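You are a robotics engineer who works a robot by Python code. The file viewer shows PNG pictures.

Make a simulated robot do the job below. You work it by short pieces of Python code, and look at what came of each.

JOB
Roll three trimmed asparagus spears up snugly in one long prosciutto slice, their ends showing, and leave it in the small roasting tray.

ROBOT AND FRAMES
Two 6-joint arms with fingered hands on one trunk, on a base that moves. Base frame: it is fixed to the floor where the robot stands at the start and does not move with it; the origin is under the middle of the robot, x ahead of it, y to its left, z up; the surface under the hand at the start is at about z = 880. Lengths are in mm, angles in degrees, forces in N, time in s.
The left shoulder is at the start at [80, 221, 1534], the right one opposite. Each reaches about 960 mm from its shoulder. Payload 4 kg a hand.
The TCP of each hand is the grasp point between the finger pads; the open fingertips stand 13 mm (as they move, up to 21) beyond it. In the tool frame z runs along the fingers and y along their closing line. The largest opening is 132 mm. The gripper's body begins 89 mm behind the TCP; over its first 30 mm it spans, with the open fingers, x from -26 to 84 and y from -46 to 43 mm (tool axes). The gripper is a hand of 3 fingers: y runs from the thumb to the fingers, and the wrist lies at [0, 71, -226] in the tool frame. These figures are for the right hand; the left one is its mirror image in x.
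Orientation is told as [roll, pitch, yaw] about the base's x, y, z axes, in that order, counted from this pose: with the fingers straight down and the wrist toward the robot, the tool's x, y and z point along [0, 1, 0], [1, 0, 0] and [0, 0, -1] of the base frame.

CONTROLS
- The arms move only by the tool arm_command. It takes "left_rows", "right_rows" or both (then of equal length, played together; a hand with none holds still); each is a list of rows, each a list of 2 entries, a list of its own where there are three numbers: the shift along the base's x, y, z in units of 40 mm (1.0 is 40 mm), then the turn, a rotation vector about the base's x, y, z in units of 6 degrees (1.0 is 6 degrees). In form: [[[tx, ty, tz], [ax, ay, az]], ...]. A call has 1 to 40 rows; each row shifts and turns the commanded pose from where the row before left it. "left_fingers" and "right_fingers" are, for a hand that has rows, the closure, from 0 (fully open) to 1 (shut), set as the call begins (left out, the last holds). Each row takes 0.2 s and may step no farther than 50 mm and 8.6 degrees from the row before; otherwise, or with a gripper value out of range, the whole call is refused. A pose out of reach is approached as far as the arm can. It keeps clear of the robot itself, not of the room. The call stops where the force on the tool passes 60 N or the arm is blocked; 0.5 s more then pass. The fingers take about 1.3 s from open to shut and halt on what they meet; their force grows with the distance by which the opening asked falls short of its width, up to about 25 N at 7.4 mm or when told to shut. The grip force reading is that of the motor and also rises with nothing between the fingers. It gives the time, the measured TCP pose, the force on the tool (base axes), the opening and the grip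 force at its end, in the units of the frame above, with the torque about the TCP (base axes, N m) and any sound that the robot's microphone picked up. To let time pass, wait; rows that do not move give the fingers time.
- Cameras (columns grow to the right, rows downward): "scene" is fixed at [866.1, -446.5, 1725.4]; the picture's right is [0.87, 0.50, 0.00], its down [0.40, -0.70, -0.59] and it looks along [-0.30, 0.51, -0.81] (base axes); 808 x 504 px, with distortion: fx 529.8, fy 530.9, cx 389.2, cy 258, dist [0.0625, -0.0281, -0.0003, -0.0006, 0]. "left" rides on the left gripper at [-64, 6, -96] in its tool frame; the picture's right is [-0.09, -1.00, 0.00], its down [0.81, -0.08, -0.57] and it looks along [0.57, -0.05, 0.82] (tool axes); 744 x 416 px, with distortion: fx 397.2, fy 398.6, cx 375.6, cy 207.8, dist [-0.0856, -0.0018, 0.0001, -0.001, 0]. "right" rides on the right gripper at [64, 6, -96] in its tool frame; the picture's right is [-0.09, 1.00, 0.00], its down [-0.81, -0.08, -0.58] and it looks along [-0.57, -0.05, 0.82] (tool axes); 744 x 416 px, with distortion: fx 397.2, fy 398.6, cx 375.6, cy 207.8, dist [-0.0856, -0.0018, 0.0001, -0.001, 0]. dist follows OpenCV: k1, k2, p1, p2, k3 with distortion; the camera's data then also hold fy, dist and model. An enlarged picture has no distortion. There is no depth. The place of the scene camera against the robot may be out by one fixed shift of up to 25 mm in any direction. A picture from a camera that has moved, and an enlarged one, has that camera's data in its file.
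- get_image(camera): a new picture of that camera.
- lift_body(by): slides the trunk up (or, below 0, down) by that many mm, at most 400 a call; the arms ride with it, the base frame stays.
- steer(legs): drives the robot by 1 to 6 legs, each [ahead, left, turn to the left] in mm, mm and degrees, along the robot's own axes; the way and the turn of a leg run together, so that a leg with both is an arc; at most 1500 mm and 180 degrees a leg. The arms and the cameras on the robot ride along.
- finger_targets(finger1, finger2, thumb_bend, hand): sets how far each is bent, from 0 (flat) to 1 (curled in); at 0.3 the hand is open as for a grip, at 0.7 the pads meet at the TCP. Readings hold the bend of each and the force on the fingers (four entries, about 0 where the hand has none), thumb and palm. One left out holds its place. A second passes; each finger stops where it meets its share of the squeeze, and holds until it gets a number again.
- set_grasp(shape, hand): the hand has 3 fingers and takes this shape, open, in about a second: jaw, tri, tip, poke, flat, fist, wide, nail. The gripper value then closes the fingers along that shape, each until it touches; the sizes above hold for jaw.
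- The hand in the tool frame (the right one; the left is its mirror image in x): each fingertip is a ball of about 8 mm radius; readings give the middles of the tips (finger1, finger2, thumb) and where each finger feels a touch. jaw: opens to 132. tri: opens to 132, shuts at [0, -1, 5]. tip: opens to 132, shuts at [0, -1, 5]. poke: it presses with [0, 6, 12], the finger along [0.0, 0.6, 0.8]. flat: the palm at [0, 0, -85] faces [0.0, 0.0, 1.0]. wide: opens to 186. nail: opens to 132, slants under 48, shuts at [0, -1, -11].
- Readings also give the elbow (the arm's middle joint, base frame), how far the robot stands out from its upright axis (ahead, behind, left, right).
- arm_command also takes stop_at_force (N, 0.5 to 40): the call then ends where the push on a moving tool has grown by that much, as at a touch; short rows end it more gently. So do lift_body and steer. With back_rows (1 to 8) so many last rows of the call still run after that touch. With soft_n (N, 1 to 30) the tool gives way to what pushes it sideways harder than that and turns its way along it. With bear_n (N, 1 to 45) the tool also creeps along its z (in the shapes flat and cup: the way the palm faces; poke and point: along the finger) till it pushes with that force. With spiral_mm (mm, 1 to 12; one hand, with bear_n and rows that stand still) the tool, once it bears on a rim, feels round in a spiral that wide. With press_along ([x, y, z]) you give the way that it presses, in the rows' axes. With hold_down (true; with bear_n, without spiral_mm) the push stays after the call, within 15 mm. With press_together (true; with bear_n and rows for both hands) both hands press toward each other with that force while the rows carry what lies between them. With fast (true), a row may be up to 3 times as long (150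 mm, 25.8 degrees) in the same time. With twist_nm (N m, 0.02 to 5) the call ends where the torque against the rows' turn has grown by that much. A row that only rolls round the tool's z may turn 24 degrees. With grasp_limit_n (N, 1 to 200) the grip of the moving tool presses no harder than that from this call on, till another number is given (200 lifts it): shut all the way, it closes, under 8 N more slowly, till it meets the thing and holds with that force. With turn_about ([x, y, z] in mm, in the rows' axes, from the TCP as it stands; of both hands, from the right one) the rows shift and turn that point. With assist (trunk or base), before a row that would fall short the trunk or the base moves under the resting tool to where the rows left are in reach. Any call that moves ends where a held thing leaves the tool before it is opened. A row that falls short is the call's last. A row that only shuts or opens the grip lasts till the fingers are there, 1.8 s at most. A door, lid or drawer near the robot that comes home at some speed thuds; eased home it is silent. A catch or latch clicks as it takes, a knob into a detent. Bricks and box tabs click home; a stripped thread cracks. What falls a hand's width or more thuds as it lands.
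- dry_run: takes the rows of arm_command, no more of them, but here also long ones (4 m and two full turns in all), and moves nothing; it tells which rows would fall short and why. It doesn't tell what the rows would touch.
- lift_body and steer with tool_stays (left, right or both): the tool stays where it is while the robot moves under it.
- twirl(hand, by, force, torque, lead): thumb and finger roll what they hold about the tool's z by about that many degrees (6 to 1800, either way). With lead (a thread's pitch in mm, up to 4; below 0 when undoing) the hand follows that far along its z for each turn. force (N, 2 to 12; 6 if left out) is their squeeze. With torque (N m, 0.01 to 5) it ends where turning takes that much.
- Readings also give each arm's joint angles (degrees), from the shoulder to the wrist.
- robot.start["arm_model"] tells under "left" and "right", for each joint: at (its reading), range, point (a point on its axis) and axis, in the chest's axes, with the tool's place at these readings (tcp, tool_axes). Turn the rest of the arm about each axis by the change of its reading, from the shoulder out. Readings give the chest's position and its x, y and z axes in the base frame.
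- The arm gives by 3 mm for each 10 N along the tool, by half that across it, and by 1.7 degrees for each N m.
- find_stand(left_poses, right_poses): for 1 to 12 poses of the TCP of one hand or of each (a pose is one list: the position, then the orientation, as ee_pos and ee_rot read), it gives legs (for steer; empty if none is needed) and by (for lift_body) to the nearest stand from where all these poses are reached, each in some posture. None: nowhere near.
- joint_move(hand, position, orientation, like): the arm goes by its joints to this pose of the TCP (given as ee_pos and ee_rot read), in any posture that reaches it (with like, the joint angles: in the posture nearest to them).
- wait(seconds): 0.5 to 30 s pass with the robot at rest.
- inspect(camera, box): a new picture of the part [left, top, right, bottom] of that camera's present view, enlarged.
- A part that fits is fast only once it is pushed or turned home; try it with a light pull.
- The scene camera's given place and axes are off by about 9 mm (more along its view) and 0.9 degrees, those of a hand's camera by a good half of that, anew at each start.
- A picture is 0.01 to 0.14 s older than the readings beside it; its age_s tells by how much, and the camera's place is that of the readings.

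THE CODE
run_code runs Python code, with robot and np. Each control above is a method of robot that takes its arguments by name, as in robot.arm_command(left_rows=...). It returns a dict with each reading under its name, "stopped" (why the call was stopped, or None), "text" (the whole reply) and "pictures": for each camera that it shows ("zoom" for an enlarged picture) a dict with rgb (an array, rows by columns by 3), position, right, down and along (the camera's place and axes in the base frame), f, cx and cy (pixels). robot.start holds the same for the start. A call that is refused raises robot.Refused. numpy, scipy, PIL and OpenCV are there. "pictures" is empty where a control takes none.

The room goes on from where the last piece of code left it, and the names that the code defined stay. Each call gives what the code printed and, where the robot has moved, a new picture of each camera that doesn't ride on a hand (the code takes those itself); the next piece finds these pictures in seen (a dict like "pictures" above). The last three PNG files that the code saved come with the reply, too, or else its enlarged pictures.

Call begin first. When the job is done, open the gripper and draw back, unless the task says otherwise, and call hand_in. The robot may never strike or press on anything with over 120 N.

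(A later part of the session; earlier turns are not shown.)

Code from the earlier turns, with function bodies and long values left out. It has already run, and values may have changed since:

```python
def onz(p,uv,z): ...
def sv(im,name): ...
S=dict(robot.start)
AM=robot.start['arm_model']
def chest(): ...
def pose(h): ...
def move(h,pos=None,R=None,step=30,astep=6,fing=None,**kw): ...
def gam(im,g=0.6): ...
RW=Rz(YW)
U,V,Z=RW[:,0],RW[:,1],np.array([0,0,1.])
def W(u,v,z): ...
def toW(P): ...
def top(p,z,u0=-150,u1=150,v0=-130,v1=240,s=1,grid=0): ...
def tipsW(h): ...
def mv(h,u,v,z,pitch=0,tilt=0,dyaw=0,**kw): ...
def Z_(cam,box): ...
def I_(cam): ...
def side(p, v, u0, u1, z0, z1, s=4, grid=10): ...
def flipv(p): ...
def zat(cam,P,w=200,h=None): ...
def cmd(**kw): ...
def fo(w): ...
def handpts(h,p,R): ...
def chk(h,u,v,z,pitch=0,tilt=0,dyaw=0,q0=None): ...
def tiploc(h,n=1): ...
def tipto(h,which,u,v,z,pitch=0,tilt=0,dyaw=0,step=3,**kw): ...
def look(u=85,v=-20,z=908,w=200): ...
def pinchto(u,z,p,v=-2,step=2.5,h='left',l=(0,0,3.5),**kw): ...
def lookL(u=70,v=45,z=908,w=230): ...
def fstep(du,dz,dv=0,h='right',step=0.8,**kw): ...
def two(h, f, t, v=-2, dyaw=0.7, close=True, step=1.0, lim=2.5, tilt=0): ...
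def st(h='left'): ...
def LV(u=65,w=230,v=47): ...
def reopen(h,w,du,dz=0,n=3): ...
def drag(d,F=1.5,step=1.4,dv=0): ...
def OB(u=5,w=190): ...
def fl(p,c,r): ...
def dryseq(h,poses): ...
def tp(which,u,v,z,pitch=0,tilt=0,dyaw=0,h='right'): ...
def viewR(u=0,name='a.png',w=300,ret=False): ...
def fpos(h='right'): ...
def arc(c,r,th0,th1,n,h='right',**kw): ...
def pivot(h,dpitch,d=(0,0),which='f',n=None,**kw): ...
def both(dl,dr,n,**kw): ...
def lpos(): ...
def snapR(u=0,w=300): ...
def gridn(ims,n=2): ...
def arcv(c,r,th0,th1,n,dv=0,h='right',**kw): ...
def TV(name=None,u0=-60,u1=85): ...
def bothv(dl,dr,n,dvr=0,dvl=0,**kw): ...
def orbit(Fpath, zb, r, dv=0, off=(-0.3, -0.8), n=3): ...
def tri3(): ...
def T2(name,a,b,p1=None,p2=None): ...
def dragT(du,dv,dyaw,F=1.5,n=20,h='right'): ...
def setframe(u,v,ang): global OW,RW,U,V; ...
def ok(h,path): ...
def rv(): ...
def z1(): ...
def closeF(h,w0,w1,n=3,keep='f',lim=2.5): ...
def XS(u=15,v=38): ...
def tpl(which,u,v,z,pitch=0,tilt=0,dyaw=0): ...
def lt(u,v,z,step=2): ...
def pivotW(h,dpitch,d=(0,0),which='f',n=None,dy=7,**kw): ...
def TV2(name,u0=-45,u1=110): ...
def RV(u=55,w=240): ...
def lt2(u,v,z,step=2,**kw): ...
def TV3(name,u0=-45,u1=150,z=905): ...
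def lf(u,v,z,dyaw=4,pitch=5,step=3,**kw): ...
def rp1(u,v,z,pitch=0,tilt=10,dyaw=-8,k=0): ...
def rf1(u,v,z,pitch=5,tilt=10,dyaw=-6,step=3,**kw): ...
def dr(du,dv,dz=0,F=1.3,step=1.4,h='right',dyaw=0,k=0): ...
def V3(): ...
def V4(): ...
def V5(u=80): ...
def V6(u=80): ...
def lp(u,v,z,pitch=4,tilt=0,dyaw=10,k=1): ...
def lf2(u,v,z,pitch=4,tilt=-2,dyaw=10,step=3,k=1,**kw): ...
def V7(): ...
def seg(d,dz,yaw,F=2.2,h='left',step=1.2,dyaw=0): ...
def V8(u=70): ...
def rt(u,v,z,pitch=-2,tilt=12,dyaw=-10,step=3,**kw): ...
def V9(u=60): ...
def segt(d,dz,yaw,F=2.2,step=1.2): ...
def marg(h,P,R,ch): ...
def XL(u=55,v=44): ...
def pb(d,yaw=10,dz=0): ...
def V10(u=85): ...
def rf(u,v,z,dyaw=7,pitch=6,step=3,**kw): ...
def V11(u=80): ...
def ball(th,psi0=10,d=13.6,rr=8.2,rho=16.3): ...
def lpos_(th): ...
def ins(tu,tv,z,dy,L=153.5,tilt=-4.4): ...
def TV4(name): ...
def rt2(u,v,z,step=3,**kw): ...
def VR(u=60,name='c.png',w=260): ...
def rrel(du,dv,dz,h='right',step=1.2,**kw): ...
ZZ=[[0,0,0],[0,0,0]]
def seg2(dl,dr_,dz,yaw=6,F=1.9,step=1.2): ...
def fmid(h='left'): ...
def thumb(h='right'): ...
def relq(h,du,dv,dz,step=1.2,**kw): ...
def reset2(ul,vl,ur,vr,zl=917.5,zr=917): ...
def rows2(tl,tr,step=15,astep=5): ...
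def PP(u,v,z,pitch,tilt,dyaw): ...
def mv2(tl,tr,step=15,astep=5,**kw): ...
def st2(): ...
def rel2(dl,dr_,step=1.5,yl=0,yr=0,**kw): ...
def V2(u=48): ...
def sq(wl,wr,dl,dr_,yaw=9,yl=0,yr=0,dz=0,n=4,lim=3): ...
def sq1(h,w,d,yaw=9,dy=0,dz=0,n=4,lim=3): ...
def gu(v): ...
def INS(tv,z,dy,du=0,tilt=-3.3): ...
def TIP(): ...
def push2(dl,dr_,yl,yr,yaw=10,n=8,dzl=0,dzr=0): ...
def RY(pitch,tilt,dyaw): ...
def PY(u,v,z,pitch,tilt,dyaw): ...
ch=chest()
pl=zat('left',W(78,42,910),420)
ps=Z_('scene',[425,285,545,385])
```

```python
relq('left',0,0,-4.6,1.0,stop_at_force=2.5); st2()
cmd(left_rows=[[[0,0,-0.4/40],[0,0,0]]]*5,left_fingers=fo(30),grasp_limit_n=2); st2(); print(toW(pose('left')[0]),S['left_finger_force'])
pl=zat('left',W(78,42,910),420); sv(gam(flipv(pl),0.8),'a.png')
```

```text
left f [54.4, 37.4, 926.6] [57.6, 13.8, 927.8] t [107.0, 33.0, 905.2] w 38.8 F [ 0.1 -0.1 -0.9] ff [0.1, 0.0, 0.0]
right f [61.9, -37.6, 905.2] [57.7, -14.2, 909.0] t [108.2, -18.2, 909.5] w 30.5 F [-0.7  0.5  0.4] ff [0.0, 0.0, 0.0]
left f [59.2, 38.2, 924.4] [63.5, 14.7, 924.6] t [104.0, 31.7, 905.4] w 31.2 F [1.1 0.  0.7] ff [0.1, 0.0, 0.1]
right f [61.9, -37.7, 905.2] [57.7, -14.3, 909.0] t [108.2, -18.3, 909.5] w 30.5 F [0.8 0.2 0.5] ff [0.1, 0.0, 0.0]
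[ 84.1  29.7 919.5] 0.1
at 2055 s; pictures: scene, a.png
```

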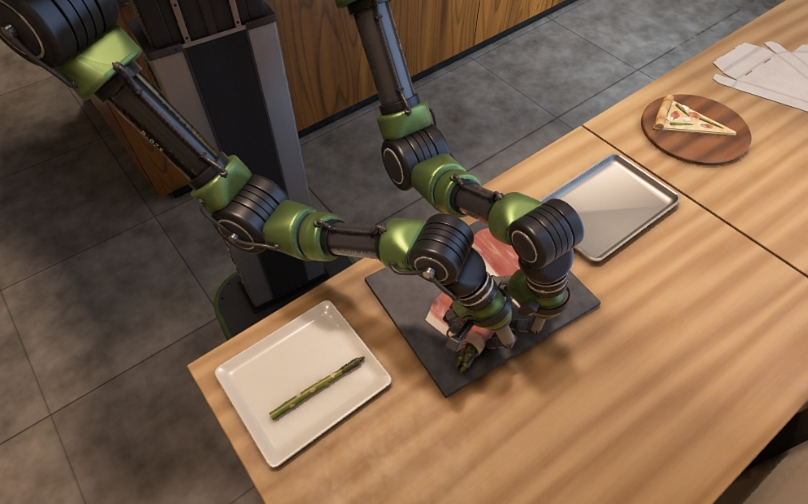

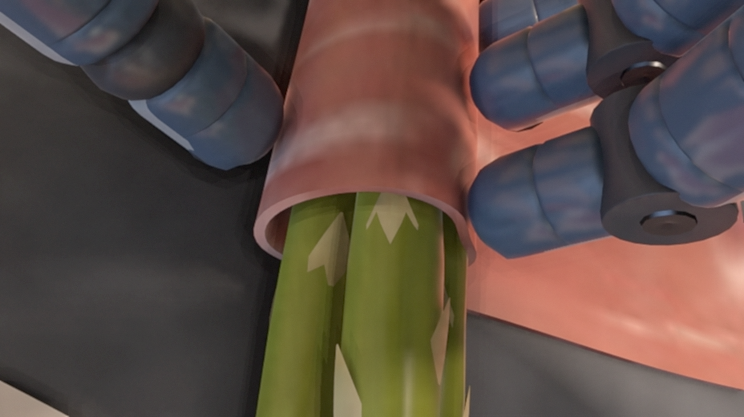

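```python
def axis(dy): 
    a=np.radians(dy); return -U*np.sin(a)+V*np.cos(a)
def nrm(dy):
    a=np.radians(dy); return U*np.cos(a)+V*np.sin(a)
def turn(h,Pw,dpitch,dy,shift=(0,0),n=None,dyaw=0,**kw):
    # pitch the hand about the roll's axis through work point Pw; shift=(along normal, up)
    P,R=pose(h); n=n or max(2,int(np.ceil(abs(dpitch)/1.5)))
    d=nrm(dy)*shift[0]+Z*shift[1]
    return cmd(**{h+'_rows':[[list(d/n/40),list((axis(dy)*dpitch+Z*dyaw)/n/6)]]*n},turn_about=list(W(*Pw)-P),**kw)
turn('left',thumb('left'),-4.5,7.7,shift=(0,-0.8),n=4); st2()
cmd(left_rows=[[[0,0,-0.2/40],[0,0,0]]]*4+[ZZ]*6,left_fingers=1.0,grasp_limit_n=2); st2(); print(toW(pose('left')[0]),S['left_finger_force'])
pl=zat('left',W(78,42,910),420); sv(gam(flipv(pl),0.8),'a.png'); pr=zat('right',W(82,-42,908),420); sv(gam(flipv(pr),0.8),'c.png')
```

```text
left f [57.3, 36.8, 919.7] [61.5, 13.2, 920.1] t [103.4, 30.4, 904.2] w 31.2 F [0.1 0.3 0.4] ff [0.0, 0.0, 0.0]
right f [61.9, -37.7, 905.2] [57.7, -14.3, 909.0] t [108.2, -18.3, 909.5] w 30.5 F [ 0.7 -0.1 -0.5] ff [0.0, 0.1, 0.1]
left f [63.7, 36.8, 918.9] [66.9, 13.3, 917.7] t [100.3, 29.0, 908.4] w 18.4 F [-1.   0.7  3.2] ff [0.0, 0.0, 0.0]
right f [61.8, -37.8, 905.4] [57.5, -14.5, 909.3] t [108.0, -18.2, 909.8] w 30.5 F [ 0.  -0.1  1.1] ff [0.0, 0.1, 0.1]
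[ 83.1  27.5 917.9] 1.5
at 2058 s; pictures: scene, a.png, c.png
```

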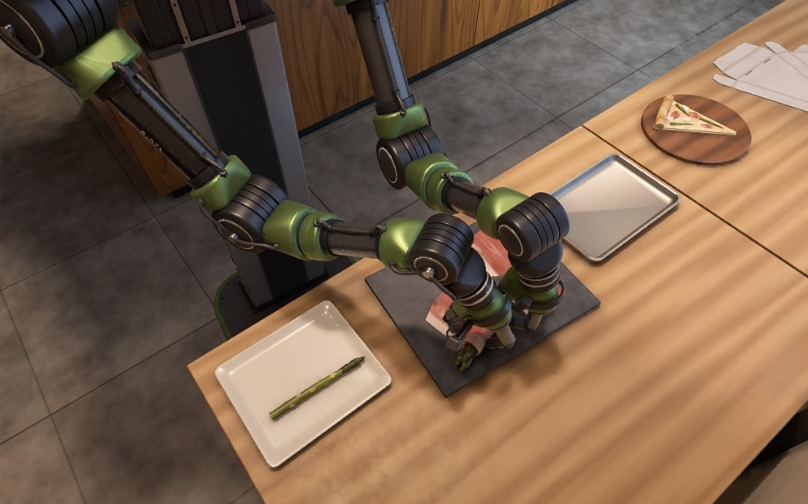

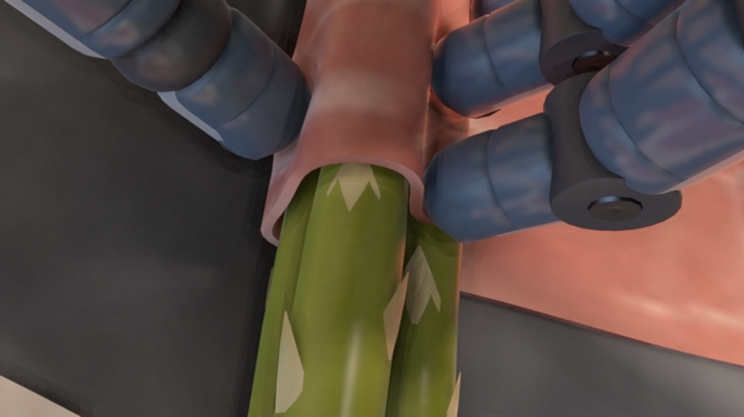

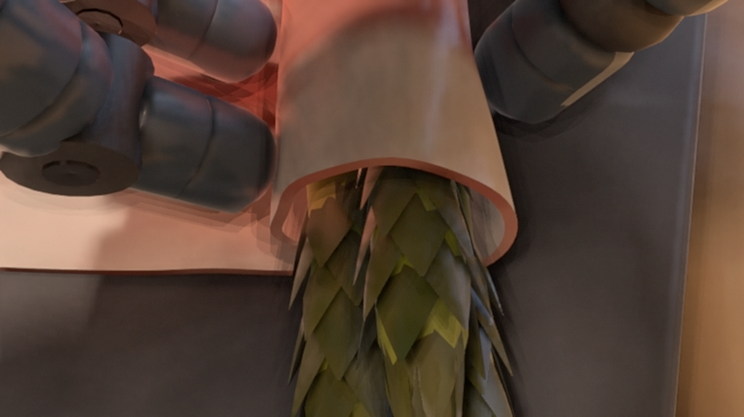

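```python
cmd(left_rows=[[[0,0,0.5/40],[0,0,0]]]*5,left_fingers=fo(40)); st2()
pl=zat('left',W(78,42,910),420); sv(gam(flipv(pl),0.8),'a.png')
def gpose(h,fb,tb,v,dy,tilt,w=None):
    # pose whose finger/thumb ball line passes through fb=(u,z), tb=(u,z) given at station v on the roll
    T=np.array(S[h+'_fingertips']); f=(T[0]+T[1])/2; t=T[2]
    off=np.degrees(np.arctan2({'left':2.1,'right':0.6}[h],45))
    pit=np.degrees(np.arctan2(fb[1]-tb[1],tb[0]-fb[0]))+off
    R=RY(pit,tilt,dy); mid=W((fb[0]+tb[0])/2,v,(fb[1]+tb[1])/2)
    return mid-R@np.array([0,-0.5,{'left':4.7,'right':4.7}[h]]),R,pit
P,R,pit=gpose('left',(55,915.2),(101.7,904.2),29,7.7,-2); print(toW(P),pit)
move('left',P+Z*1.6,R,step=1.5,astep=1.5,stop_at_force=2.5); st2()
pl=zat('left',W(78,42,910),420); sv(gam(flipv(pl),0.8),'b.png')
```

```text
left f [53.7, 35.5, 921.3] [57.1, 11.7, 922.9] t [109.2, 30.4, 904.5] w 39.7 F [0.3 0.5 0.2] ff [0.0, 0.1, 0.0]
right f [62.0, -37.7, 905.2] [57.7, -14.4, 909.0] t [108.2, -18.2, 909.5] w 30.5 F [-1.1  0.6  0.7] ff [0.0, 0.0, 0.0]
[ 79.1  29.3 914.4] 15.926060550571012
left f [48.9, 39.5, 918.8] [52.1, 15.6, 920.2] t [105.3, 34.5, 905.4] w 39.7 F [ 0.6  0.  -0.3] ff [0.1, 0.0, 0.0]
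right f [62.0, -37.7, 905.2] [57.7, -14.4, 909.0] t [108.2, -18.2, 909.5] w 30.5 F [-0.3 -0.6 -0.2] ff [0.0, 0.1, 0.1]
at 2062 s; pictures: scene, a.png, b.png
```

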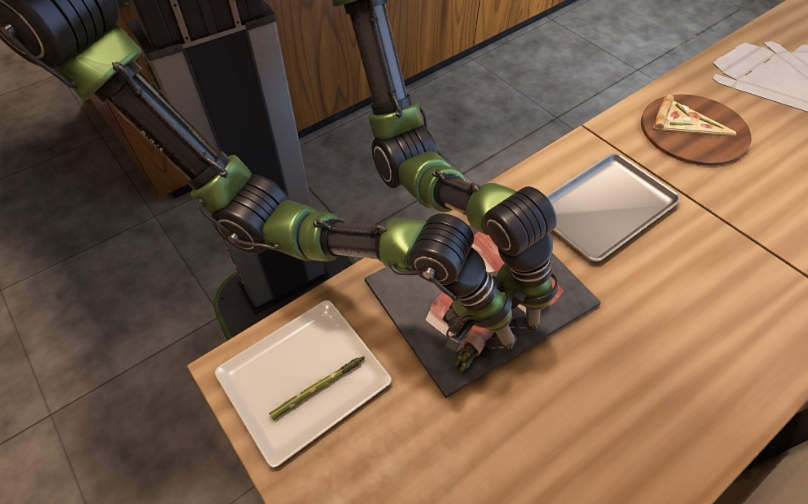

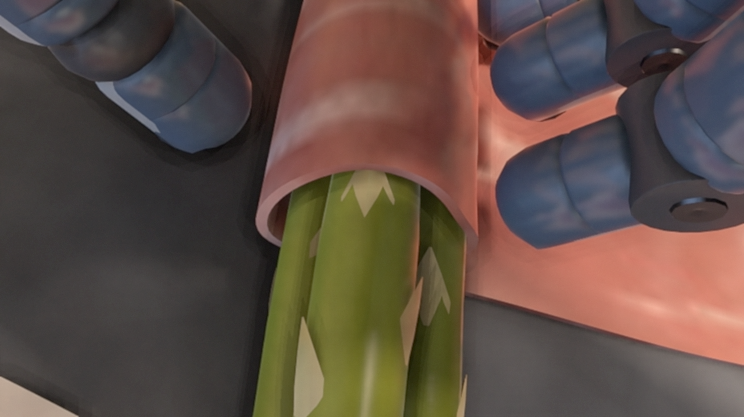

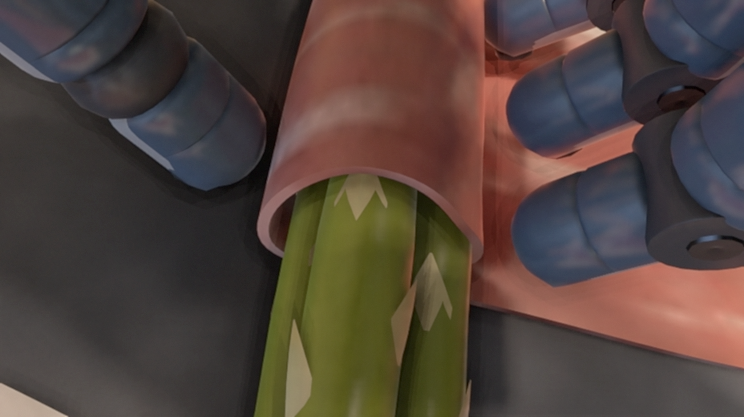

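```python
turn('left',thumb('left'),-2.5,7.7,shift=(0,-1.6),n=5,left_fingers=fo(33),grasp_limit_n=1.5); st2()
cmd(left_rows=[[[0,0,-0.3/40],[0,0,0]]]*4+[ZZ]*6,left_fingers=1.0,grasp_limit_n=1.5); st2(); print(toW(pose('left')[0]),S['left_finger_force'])
pl=zat('left',W(78,42,910),420); sv(gam(flipv(pl),0.8),'a.png'); pr=zat('right',W(82,-42,908),420); sv(gam(flipv(pr),0.8),'c.png')
```

```text
left f [51.6, 40.0, 913.7] [54.7, 16.9, 914.6] t [101.7, 34.7, 903.8] w 33.3 F [-0.8  0.1  0. ] ff [0.0, 0.0, 0.0]
right f [62.0, -37.7, 905.2] [57.7, -14.4, 909.0] t [108.2, -18.2, 909.5] w 30.5 F [-0.2  0.1 -0.4] ff [0.0, 0.0, 0.0]
left f [57.6, 40.0, 914.5] [60.1, 16.0, 915.2] t [97.7, 32.9, 906.2] w 22.5 F [-1.6  1.   4.3] ff [0.2, 0.0, 0.0]
right f [61.7, -37.8, 905.4] [57.4, -14.5, 909.2] t [107.9, -18.3, 909.7] w 30.5 F [-0.1 -0.1 -1.3] ff [0.0, 0.1, 0.0]
[ 79.   30.8 915.2] 1.2
at 2066 s; pictures: scene, a.png, c.png
```

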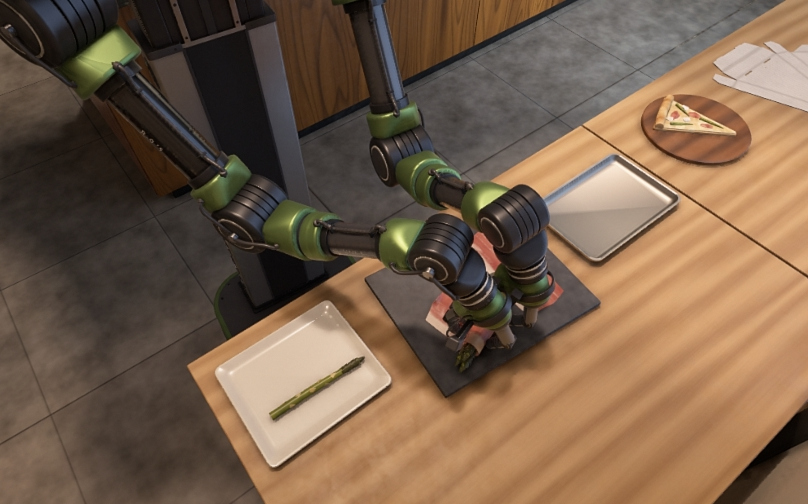

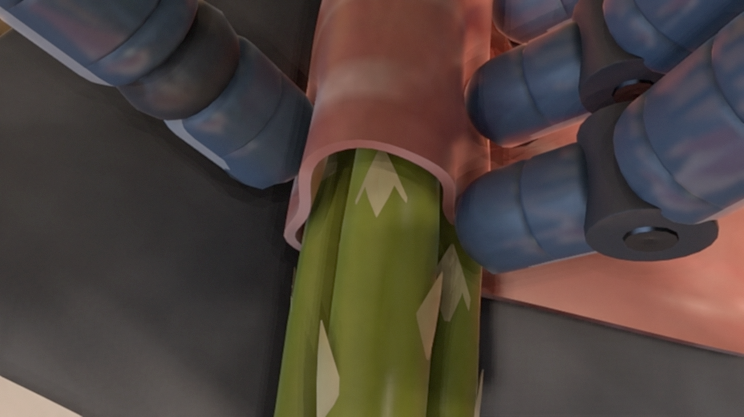

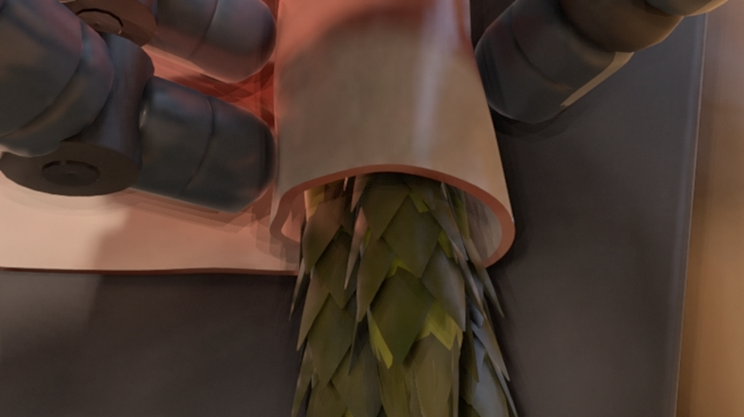

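```python
relq('left',0,0,0.7,0.35); st('left')
sq1('right',48,0,yaw=10,n=4); st('left'); relq('right',0,-2,12,3); relq('right',0,-10,30,7)
mv('right',55,-120,975,0,22,2,step=15,fing=0.0); mv('right',58,-150,936,-6,40,-2,step=12)
def VF(u=80,name='c.png',w=230):
    pr=zat('right',W(u,-35,910),w); sv(gam(flipv(pr),0.8),name)
def VL(u=78,name='a.png',z=910):
    pl=zat('left',W(u,45,z),440); sv(gam(flipv(pl),0.8),name)
VF(); VL(); st('left'); print(tipsW('left').round(1))
```

```text
left thumb [ 97.7  32.9 906.2] fing [ 58.9  28.  914.8] w 22.5 gf 1.6 F [-0.8  1.   5.4] ff [0.2, 0.0, 0.0]
left thumb [ 97.7  32.8 906.3] fing [ 59.4  28.1 914.6] w 22.5 gf 1.5 F [-0.9  0.7  4.3] ff [0.2, 0.1, 0.1]
left thumb [ 96.7  33.7 906.4] fing [ 58.4  29.  914.7] w 22.6 gf 1.7 F [-1.3  0.1  6.2] ff [0.1, 0.1, 0.0]
[[ 56.3  40.7 913.4]
 [ 60.5  17.3 915.9]
 [ 96.7  33.7 906.4]]
at 2075 s; pictures: scene, c.png, a.png
```

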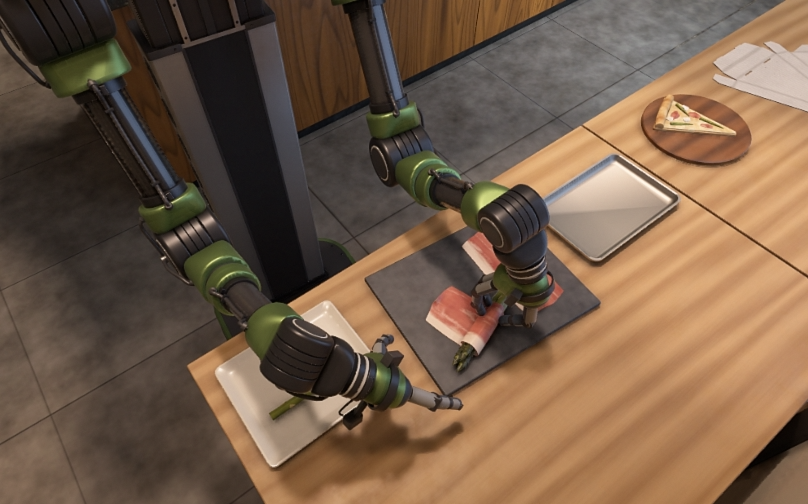

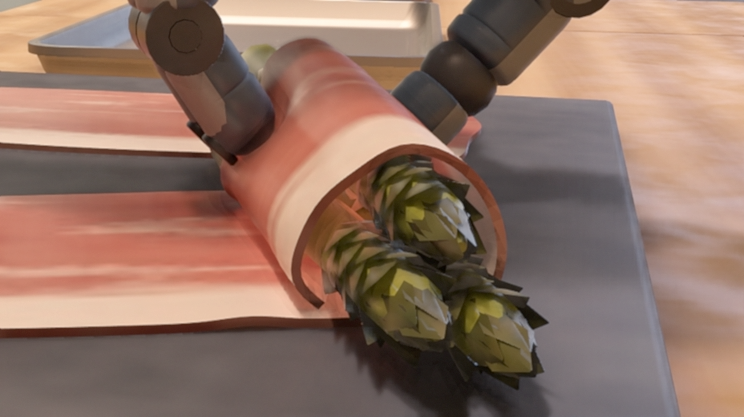

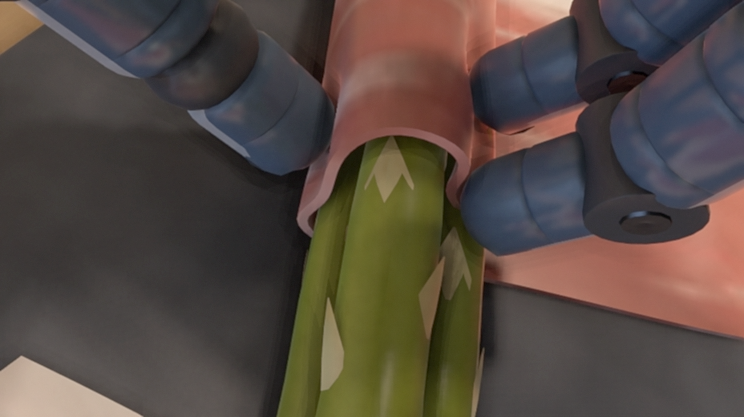

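```python
Mc=np.array([67.0,28.0,904.0]); dyr=7.7
def roll(h,dth,up=0,rr=9.0,dyaw=0,**kw):
    global Mc
    s=-rr*np.radians(dth)
    r=turn(h,Mc,-dth,dyr,shift=(s,up),dyaw=dyaw,**kw)
    a=np.radians(dyr); Mc=Mc+np.array([s*np.cos(a),s*np.sin(a),0]); 
    t=tipsW(h).round(1); print('Mc',Mc.round(1),'f',t[0].tolist(),t[1].tolist(),'t',t[2].tolist(),'w',S[h+'_width'],'gf',S[h+'_finger_force'],'F',(np.array(S[h+'_ft_force'])@RW).round(1))
    return r
roll('left',14,up=1.2); VF(); VL()
```

```text
Mc [ 64.8  27.7 904. ] f [55.6, 38.9, 912.3] [56.9, 15.3, 914.1] t [95.0, 32.5, 913.9] w 21.5 gf 1.6 F [-1.3  0.4  2.7]
at 2078 s; pictures: scene, c.png, a.png
```

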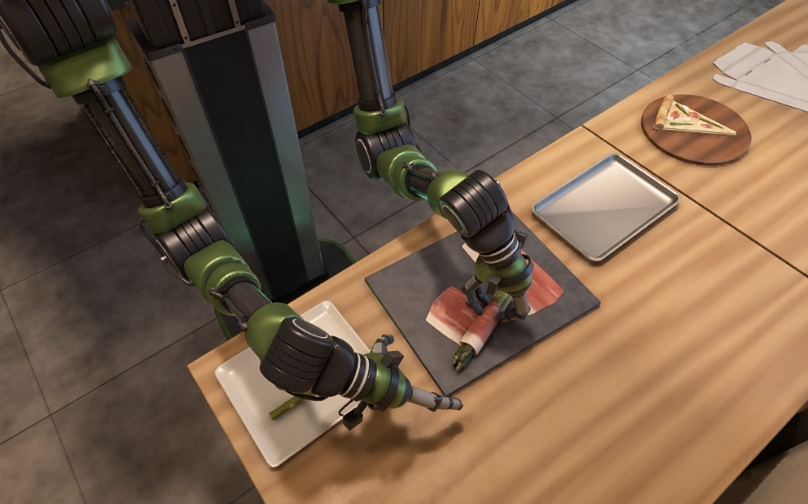

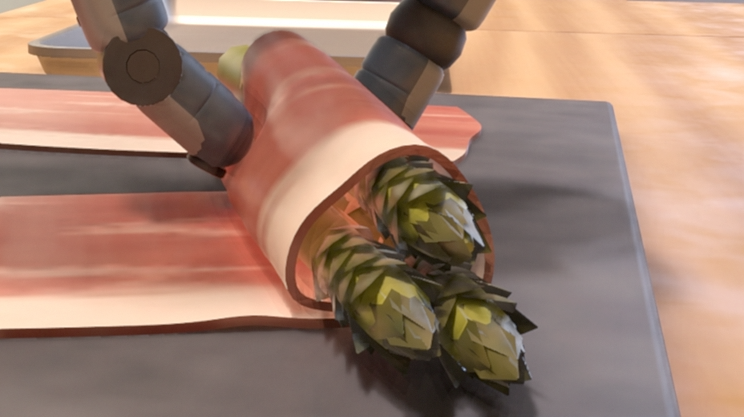

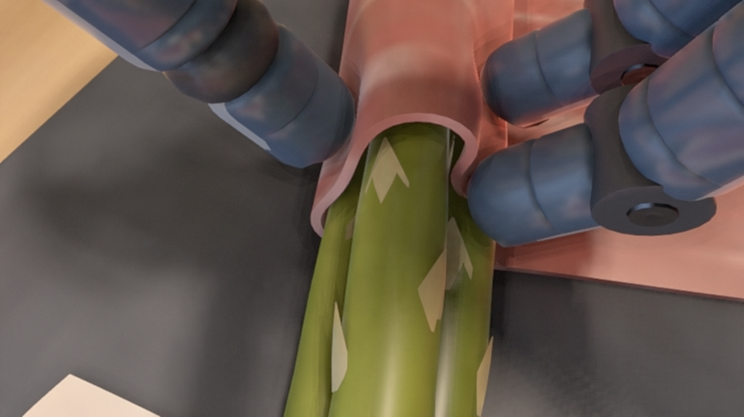

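```python
roll('left',14,up=0); VF(76); VL(72); TV3('b.png')
```

```text
Mc [ 62.6  27.4 904. ] f [51.1, 38.5, 909.5] [53.8, 14.6, 910.5] t [88.8, 31.7, 920.4] w 20.9 gf 1.6 F [-0.   0.1  0.7]
at 2084 s; pictures: scene, c.png, a.png, b.png
```

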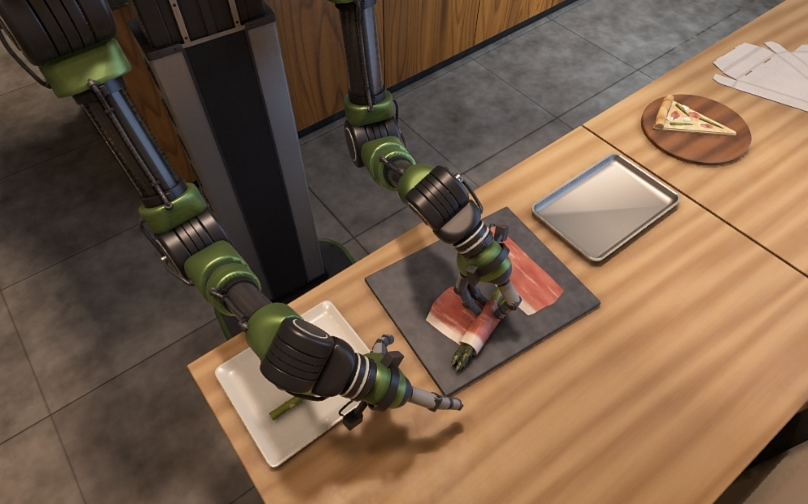

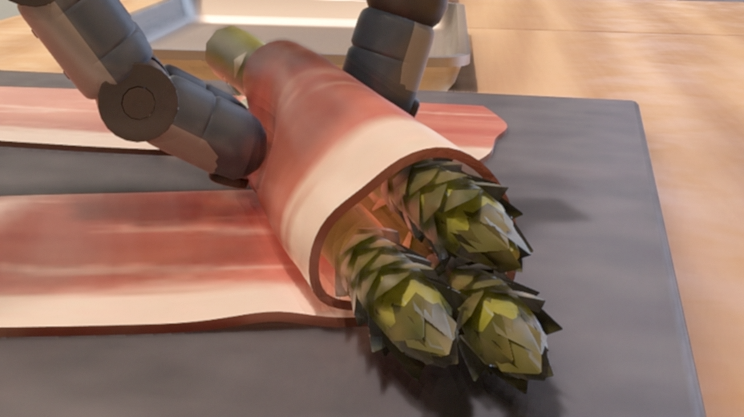

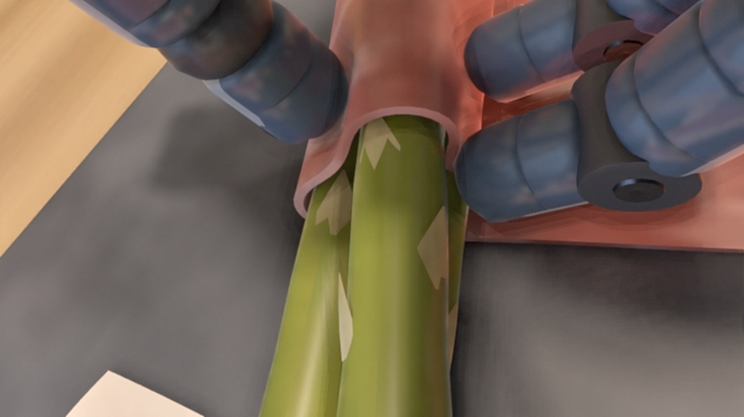

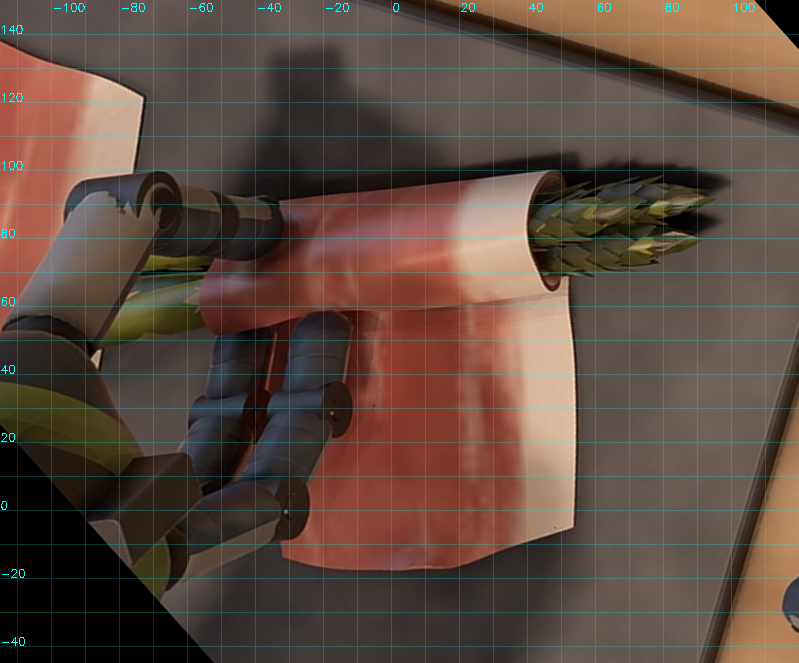

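```python
mv('right',58,-120,972,-5,24,3,step=15,fing=fo(44))
P,R,pit=gpose('right',(57.5,907.2),(95.3,917.3),-26,7.7,8); print(toW(P),pit)
print(ok('right',[(P+Z*45-V*15,R),(P+Z*25,R),(P,R),(P-U*10,RY(-40,8,7.7))]))
move('right',P+Z*45-V*15,R,step=15); move('right',P+Z*25,R,step=5,stop_at_force=3); move('right',P+Z*8,R,step=3,stop_at_force=2.5)
zr=tipsW('right')[:2,2].min(); relq('right',0,0,905.3-zr,1.2,stop_at_force=2.5); st2(); print(toW(pose('right')[0]))
def VV(u=72,z=910):
    VL(u,'a.png',z); pr=zat('right',W(u+8,-44,z),440); sv(gam(flipv(pr),0.8),'c.png')
VV()
```

```text
[ 74.9 -26.9 916.6] -14.195817585261793
(9, 'every row is in reach')
left f [51.4, 38.9, 909.3] [54.1, 15.1, 910.3] t [86.8, 31.7, 920.5] w 20.6 F [-0.7  0.7  0. ] ff [0.2, 0.0, 0.0]
right f [50.4, -42.2, 906.1] [45.9, -18.7, 907.7] t [105.4, -22.2, 922.3] w 44.9 F [-0.6 -0.5  0.4] ff [0.0, 0.0, 0.0]
[ 75.4 -27.2 918.9]
at 2092 s; pictures: scene, a.png, c.png
```

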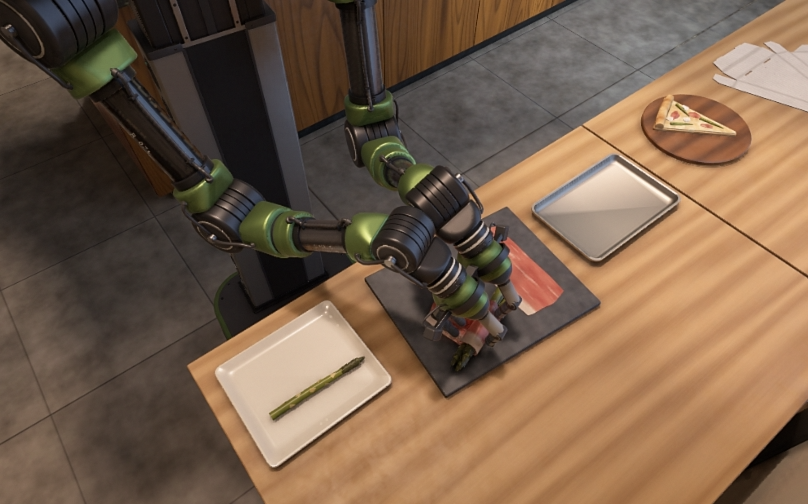

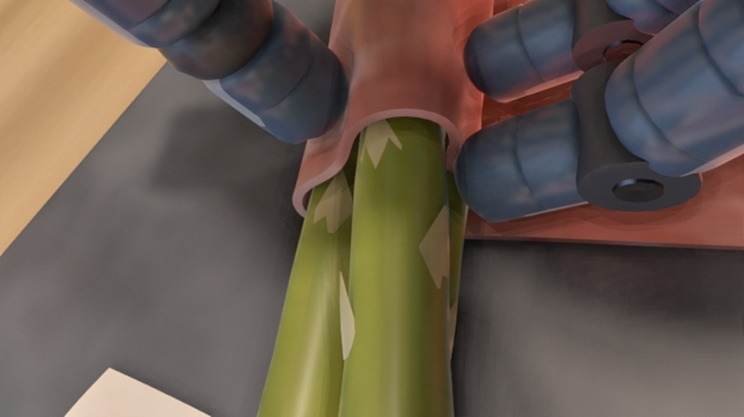

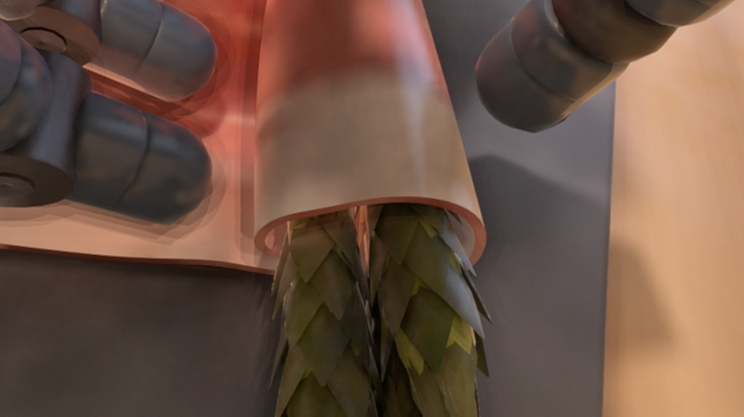

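```python
cmd(right_rows=[[[0,0,-0.4/40],[0,0,0]]]*5,right_fingers=fo(33),grasp_limit_n=1.5); st2()
cmd(right_rows=[[[0,0,-0.25/40],[0,0,0]]]*4+[ZZ]*4,right_fingers=fo(23),grasp_limit_n=1.5); st2(); print(S['left_finger_force'],S['right_finger_force']); VV()
```

```text
left f [51.4, 38.9, 909.3] [54.1, 15.1, 910.3] t [86.8, 31.7, 920.5] w 20.6 F [-1.1 -0.2 -0.1] ff [0.1, 0.0, 0.0]
right f [54.9, -41.2, 905.1] [50.9, -18.5, 907.3] t [101.9, -23.3, 919.5] w 34.2 F [ 0.6 -0.1  0.2] ff [0.1, 0.0, 0.0]
left f [51.3, 38.9, 909.4] [54.0, 15.1, 910.4] t [86.7, 31.7, 920.6] w 20.5 F [-0.3  0.  -0.1] ff [0.0, 0.0, 0.0]
right f [58.5, -41.3, 904.0] [56.2, -17.7, 908.1] t [95.8, -24.1, 917.2] w 22.0 F [-0.6 -0.5  0.9] ff [0.0, 0.1, 0.1]
1.2 0.9
at 2096 s; pictures: scene, a.png, c.png
```

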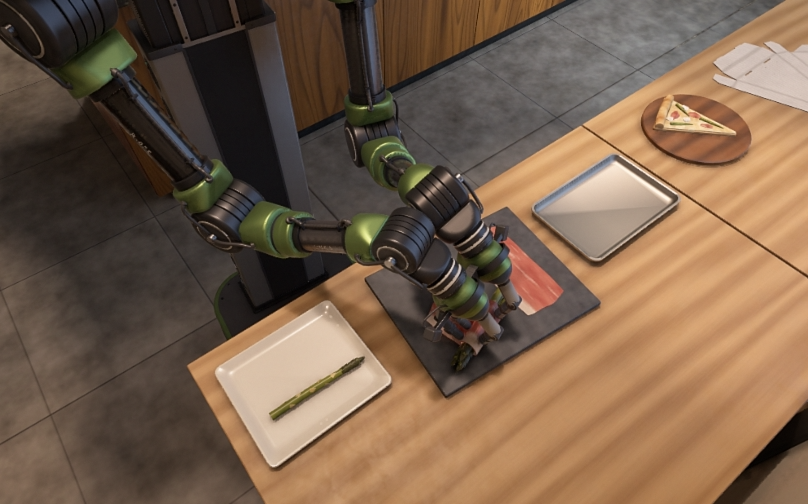

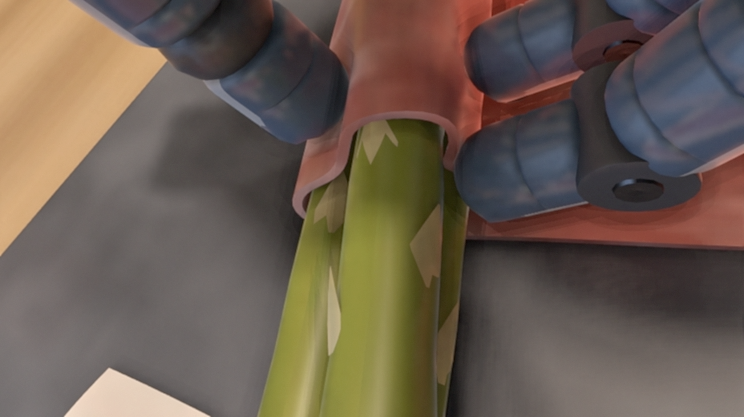

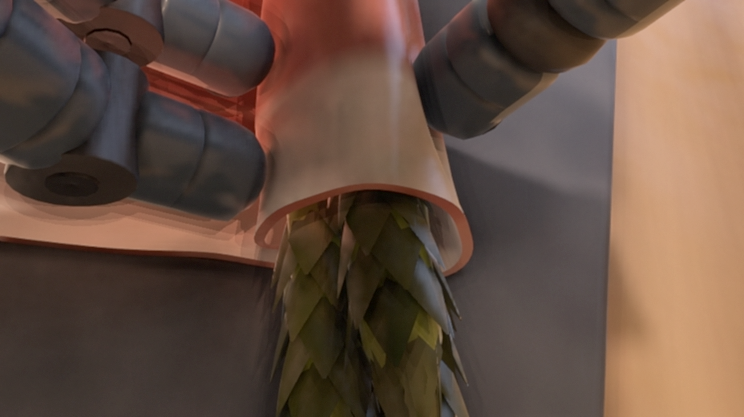

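```python
def refing(h,dpitch,dy,w_open,w_close,lim=1.5):
    # open with the thumb fixed, pitch about the thumb, close with the thumb fixed
    w0=S[h+'_width']; y=pose(h)[1][:,1]
    cmd(**{h+'_rows':[[list(y*(w_open-w0)/2/2/40),[0,0,0]]]*2,h+'_fingers':fo(w_open)})
    turn(h,thumb(h),dpitch,dy)
    y=pose(h)[1][:,1]; w1=S[h+'_width']
    cmd(**{h+'_rows':[[list(-y*(w1-w_close)/2/2/40),[0,0,0]]]*2+[ZZ]*4,h+'_fingers':fo(w_close+0.8)},grasp_limit_n=lim)
refing('right',7.5,7.7,27,20); st2(); print(S['left_finger_force'],S['right_finger_force']); VV()
```

```text
left f [52.7, 39.0, 910.1] [54.1, 15.1, 910.3] t [86.8, 31.7, 920.5] w 20.5 F [-0.4  1.7 -0.2] ff [0.0, 0.0, 0.0]
right f [56.1, -42.1, 908.3] [55.3, -18.2, 912.3] t [94.4, -24.9, 915.6] w 22.9 F [ 1.  -0.3  0.1] ff [0.0, 0.0, 0.0]
1.4 1.5
at 2100 s; pictures: scene, a.png, c.png
```

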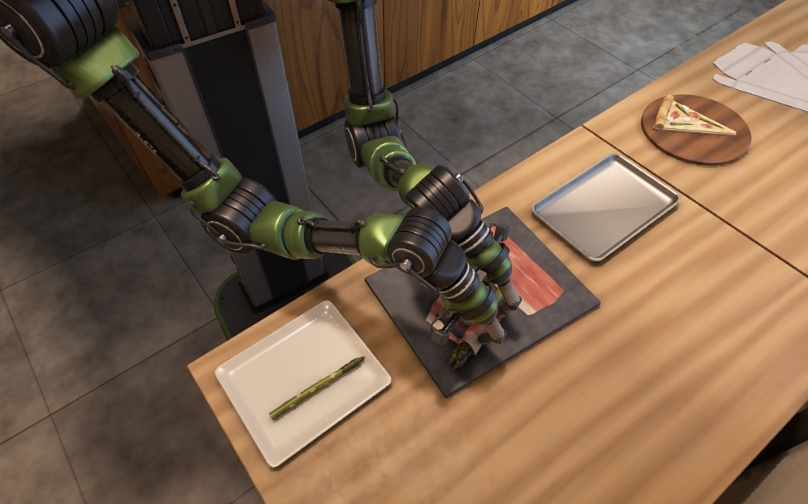

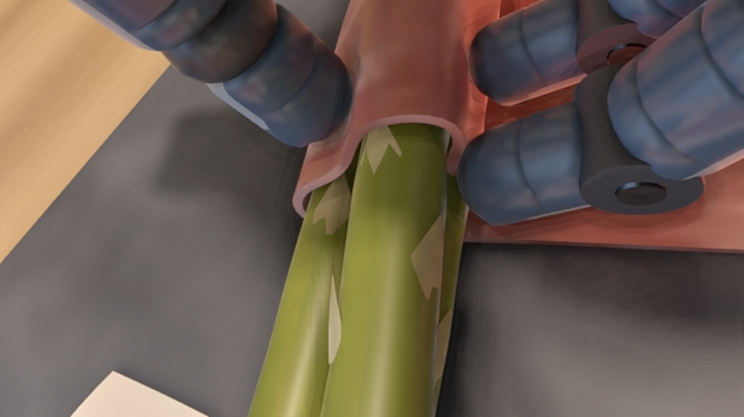

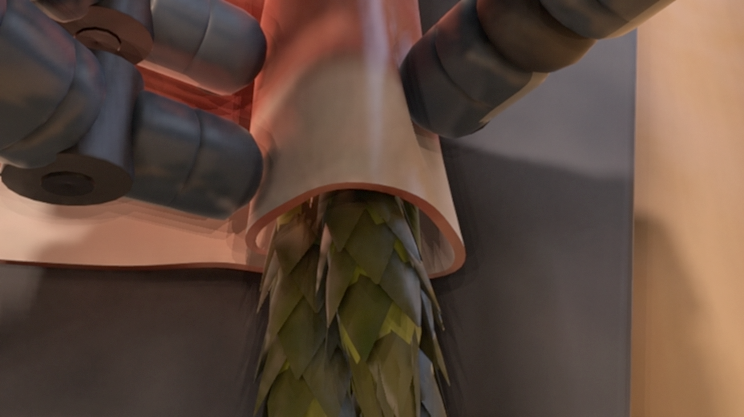

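```python
Mc=np.array([67.0,0,903.8]); dyr=6.5
def roll2(dth,up=0,rr=9.0,dyaw=0,**kw):
    global Mc
    s=-rr*np.radians(dth); n=max(2,int(np.ceil(abs(dth)/1.5)))
    d=nrm(dyr)*s+Z*up; rows=[[list(d/n/40),list((-axis(dyr)*dth+Z*dyaw)/n/6)]]*n
    r=cmd(left_rows=rows,right_rows=rows,turn_about=list(W(*Mc)-pose('right')[0]),**kw)
    a=np.radians(dyr); Mc=Mc+np.array([s*np.cos(a),s*np.sin(a),0]); print(Mc.round(1)); st2(); print(S['left_finger_force'],S['right_finger_force']); return r
roll2(18); VV(68); TV3('b.png')
```

```text
[ 64.2  -0.3 903.8]
left f [49.2, 39.7, 907.6] [50.6, 15.8, 907.4] t [78.6, 31.8, 927.6] w 20.4 F [0.3 0.5 0.6] ff [0.0, 0.0, 0.0]
right f [53.1, -41.5, 905.7] [49.2, -18.1, 909.7] t [84.0, -25.0, 923.7] w 20.3 F [-0.5 -0.2  0.5] ff [0.1, 0.0, 0.0]
1.4 1.0
at 2104 s; pictures: scene, a.png, c.png, b.png
```

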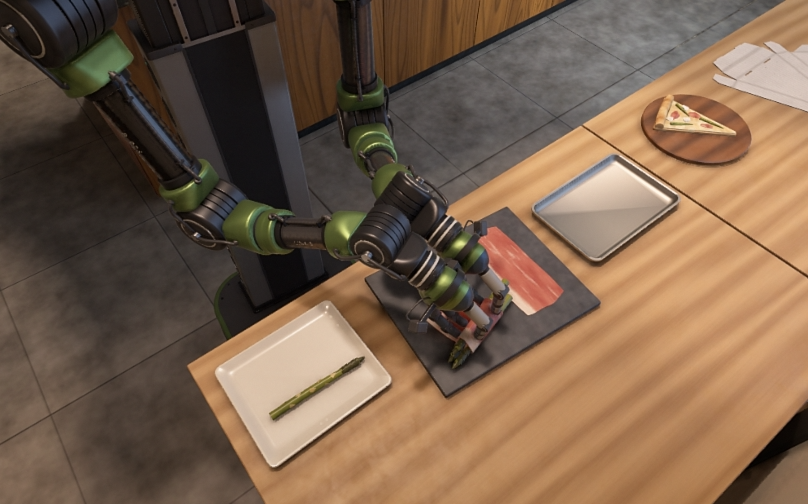

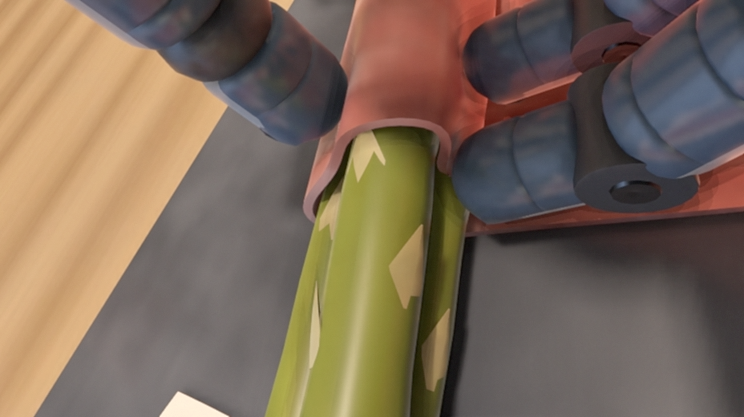

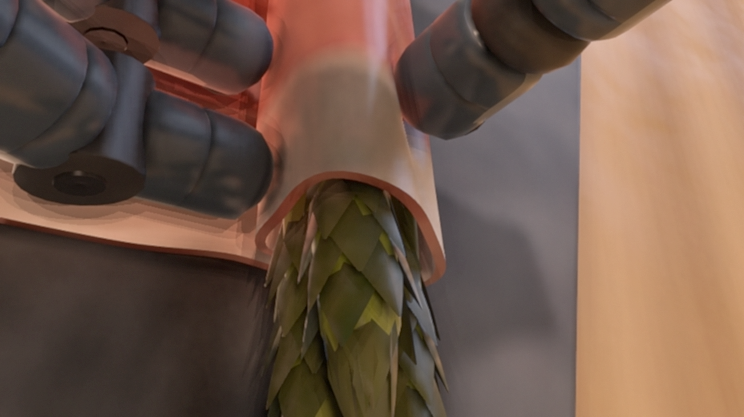

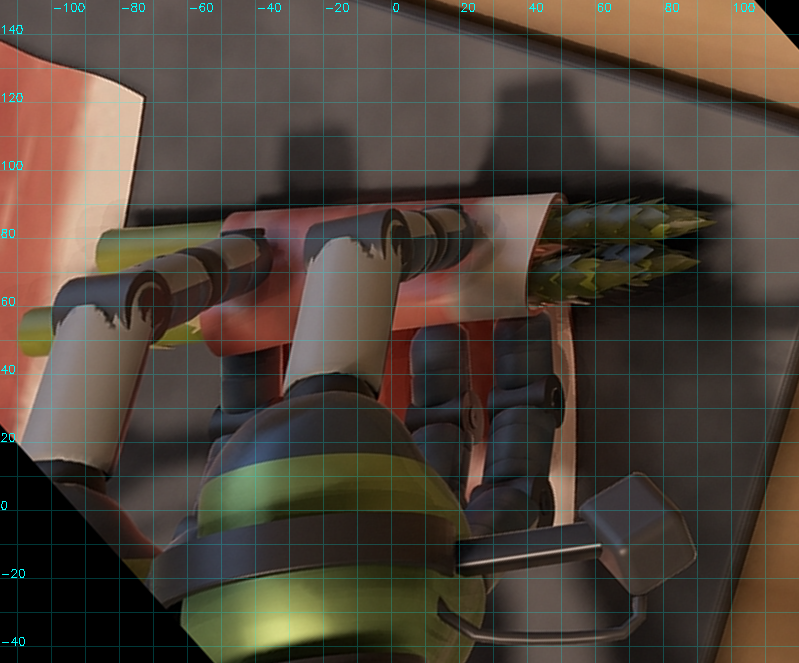

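```python
ps=Z_('scene',[430,315,500,380]); sv(gam(ps['rgb'],0.6),'b.png')
sv(gam(flipv(I_('left')),0.8),'a.png'); sv(gam(flipv(I_('right')),0.8),'c.png')
```

```text
at 2106 s; pictures: b.png, a.png, c.png
```

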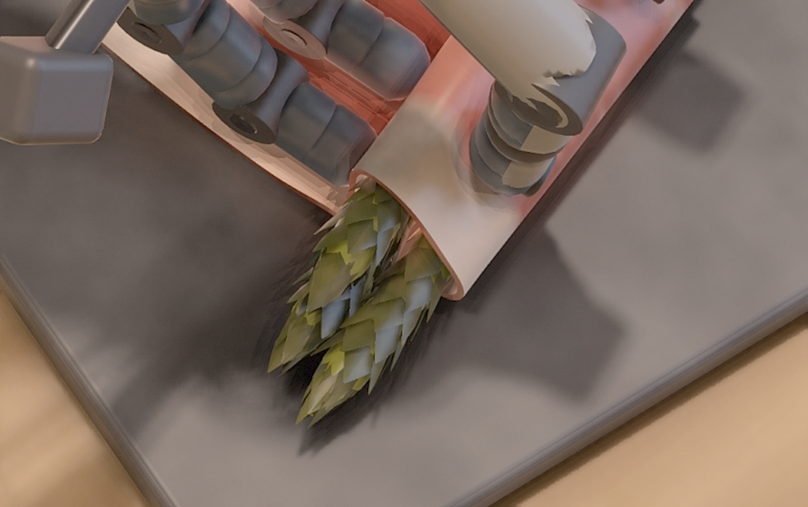

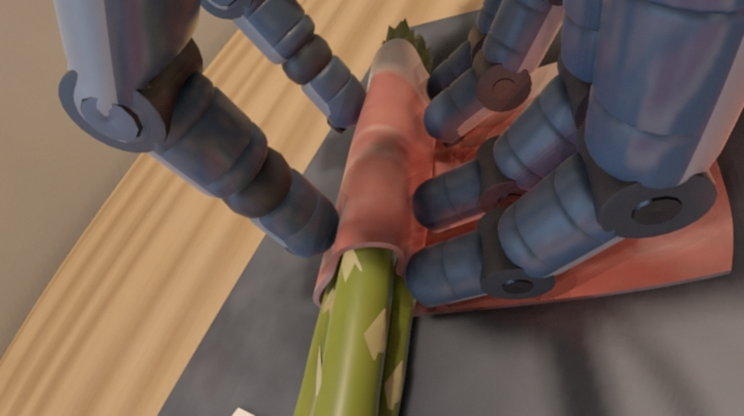

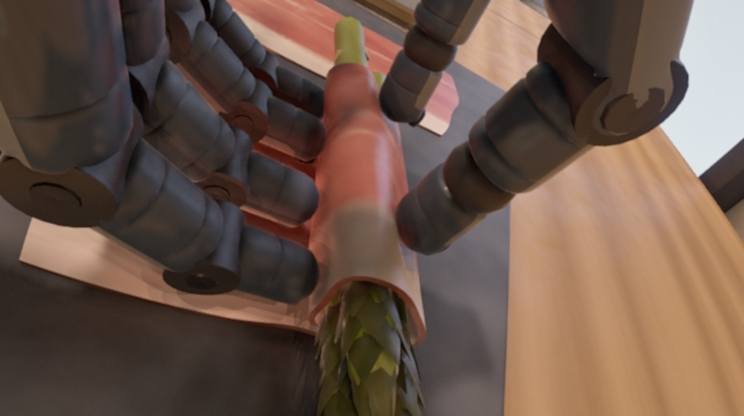

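```python
pl=I_('left'); pr=I_('right')
print(toW(onz(pl,(10,143),895.3)).round(1), toW(onz(pr,(723,153),895.3)).round(1))
ps=I_('scene'); C=toW(ps['position']); 
for u,v in((-16,32),(-7,-54)): 
    p=np.array([u,v,905.]); print((C+(p-C)*(895.3-C[2])/(905-C[2])).round(1))
sv(top(pl,895.3,-40,90,-10,70,s=5,grid=10),'a.png'); sv(top(pr,895.3,-30,100,-75,0,s=5,grid=10),'c.png')
```

```text
[[-16.6  38.4 895.3]] [[ -7.6 -50.  895.3]]
[-19.2  37.4 895.3]
[-10.1 -49.6 895.3]
at 2106 s; pictures: a.png, c.png
```

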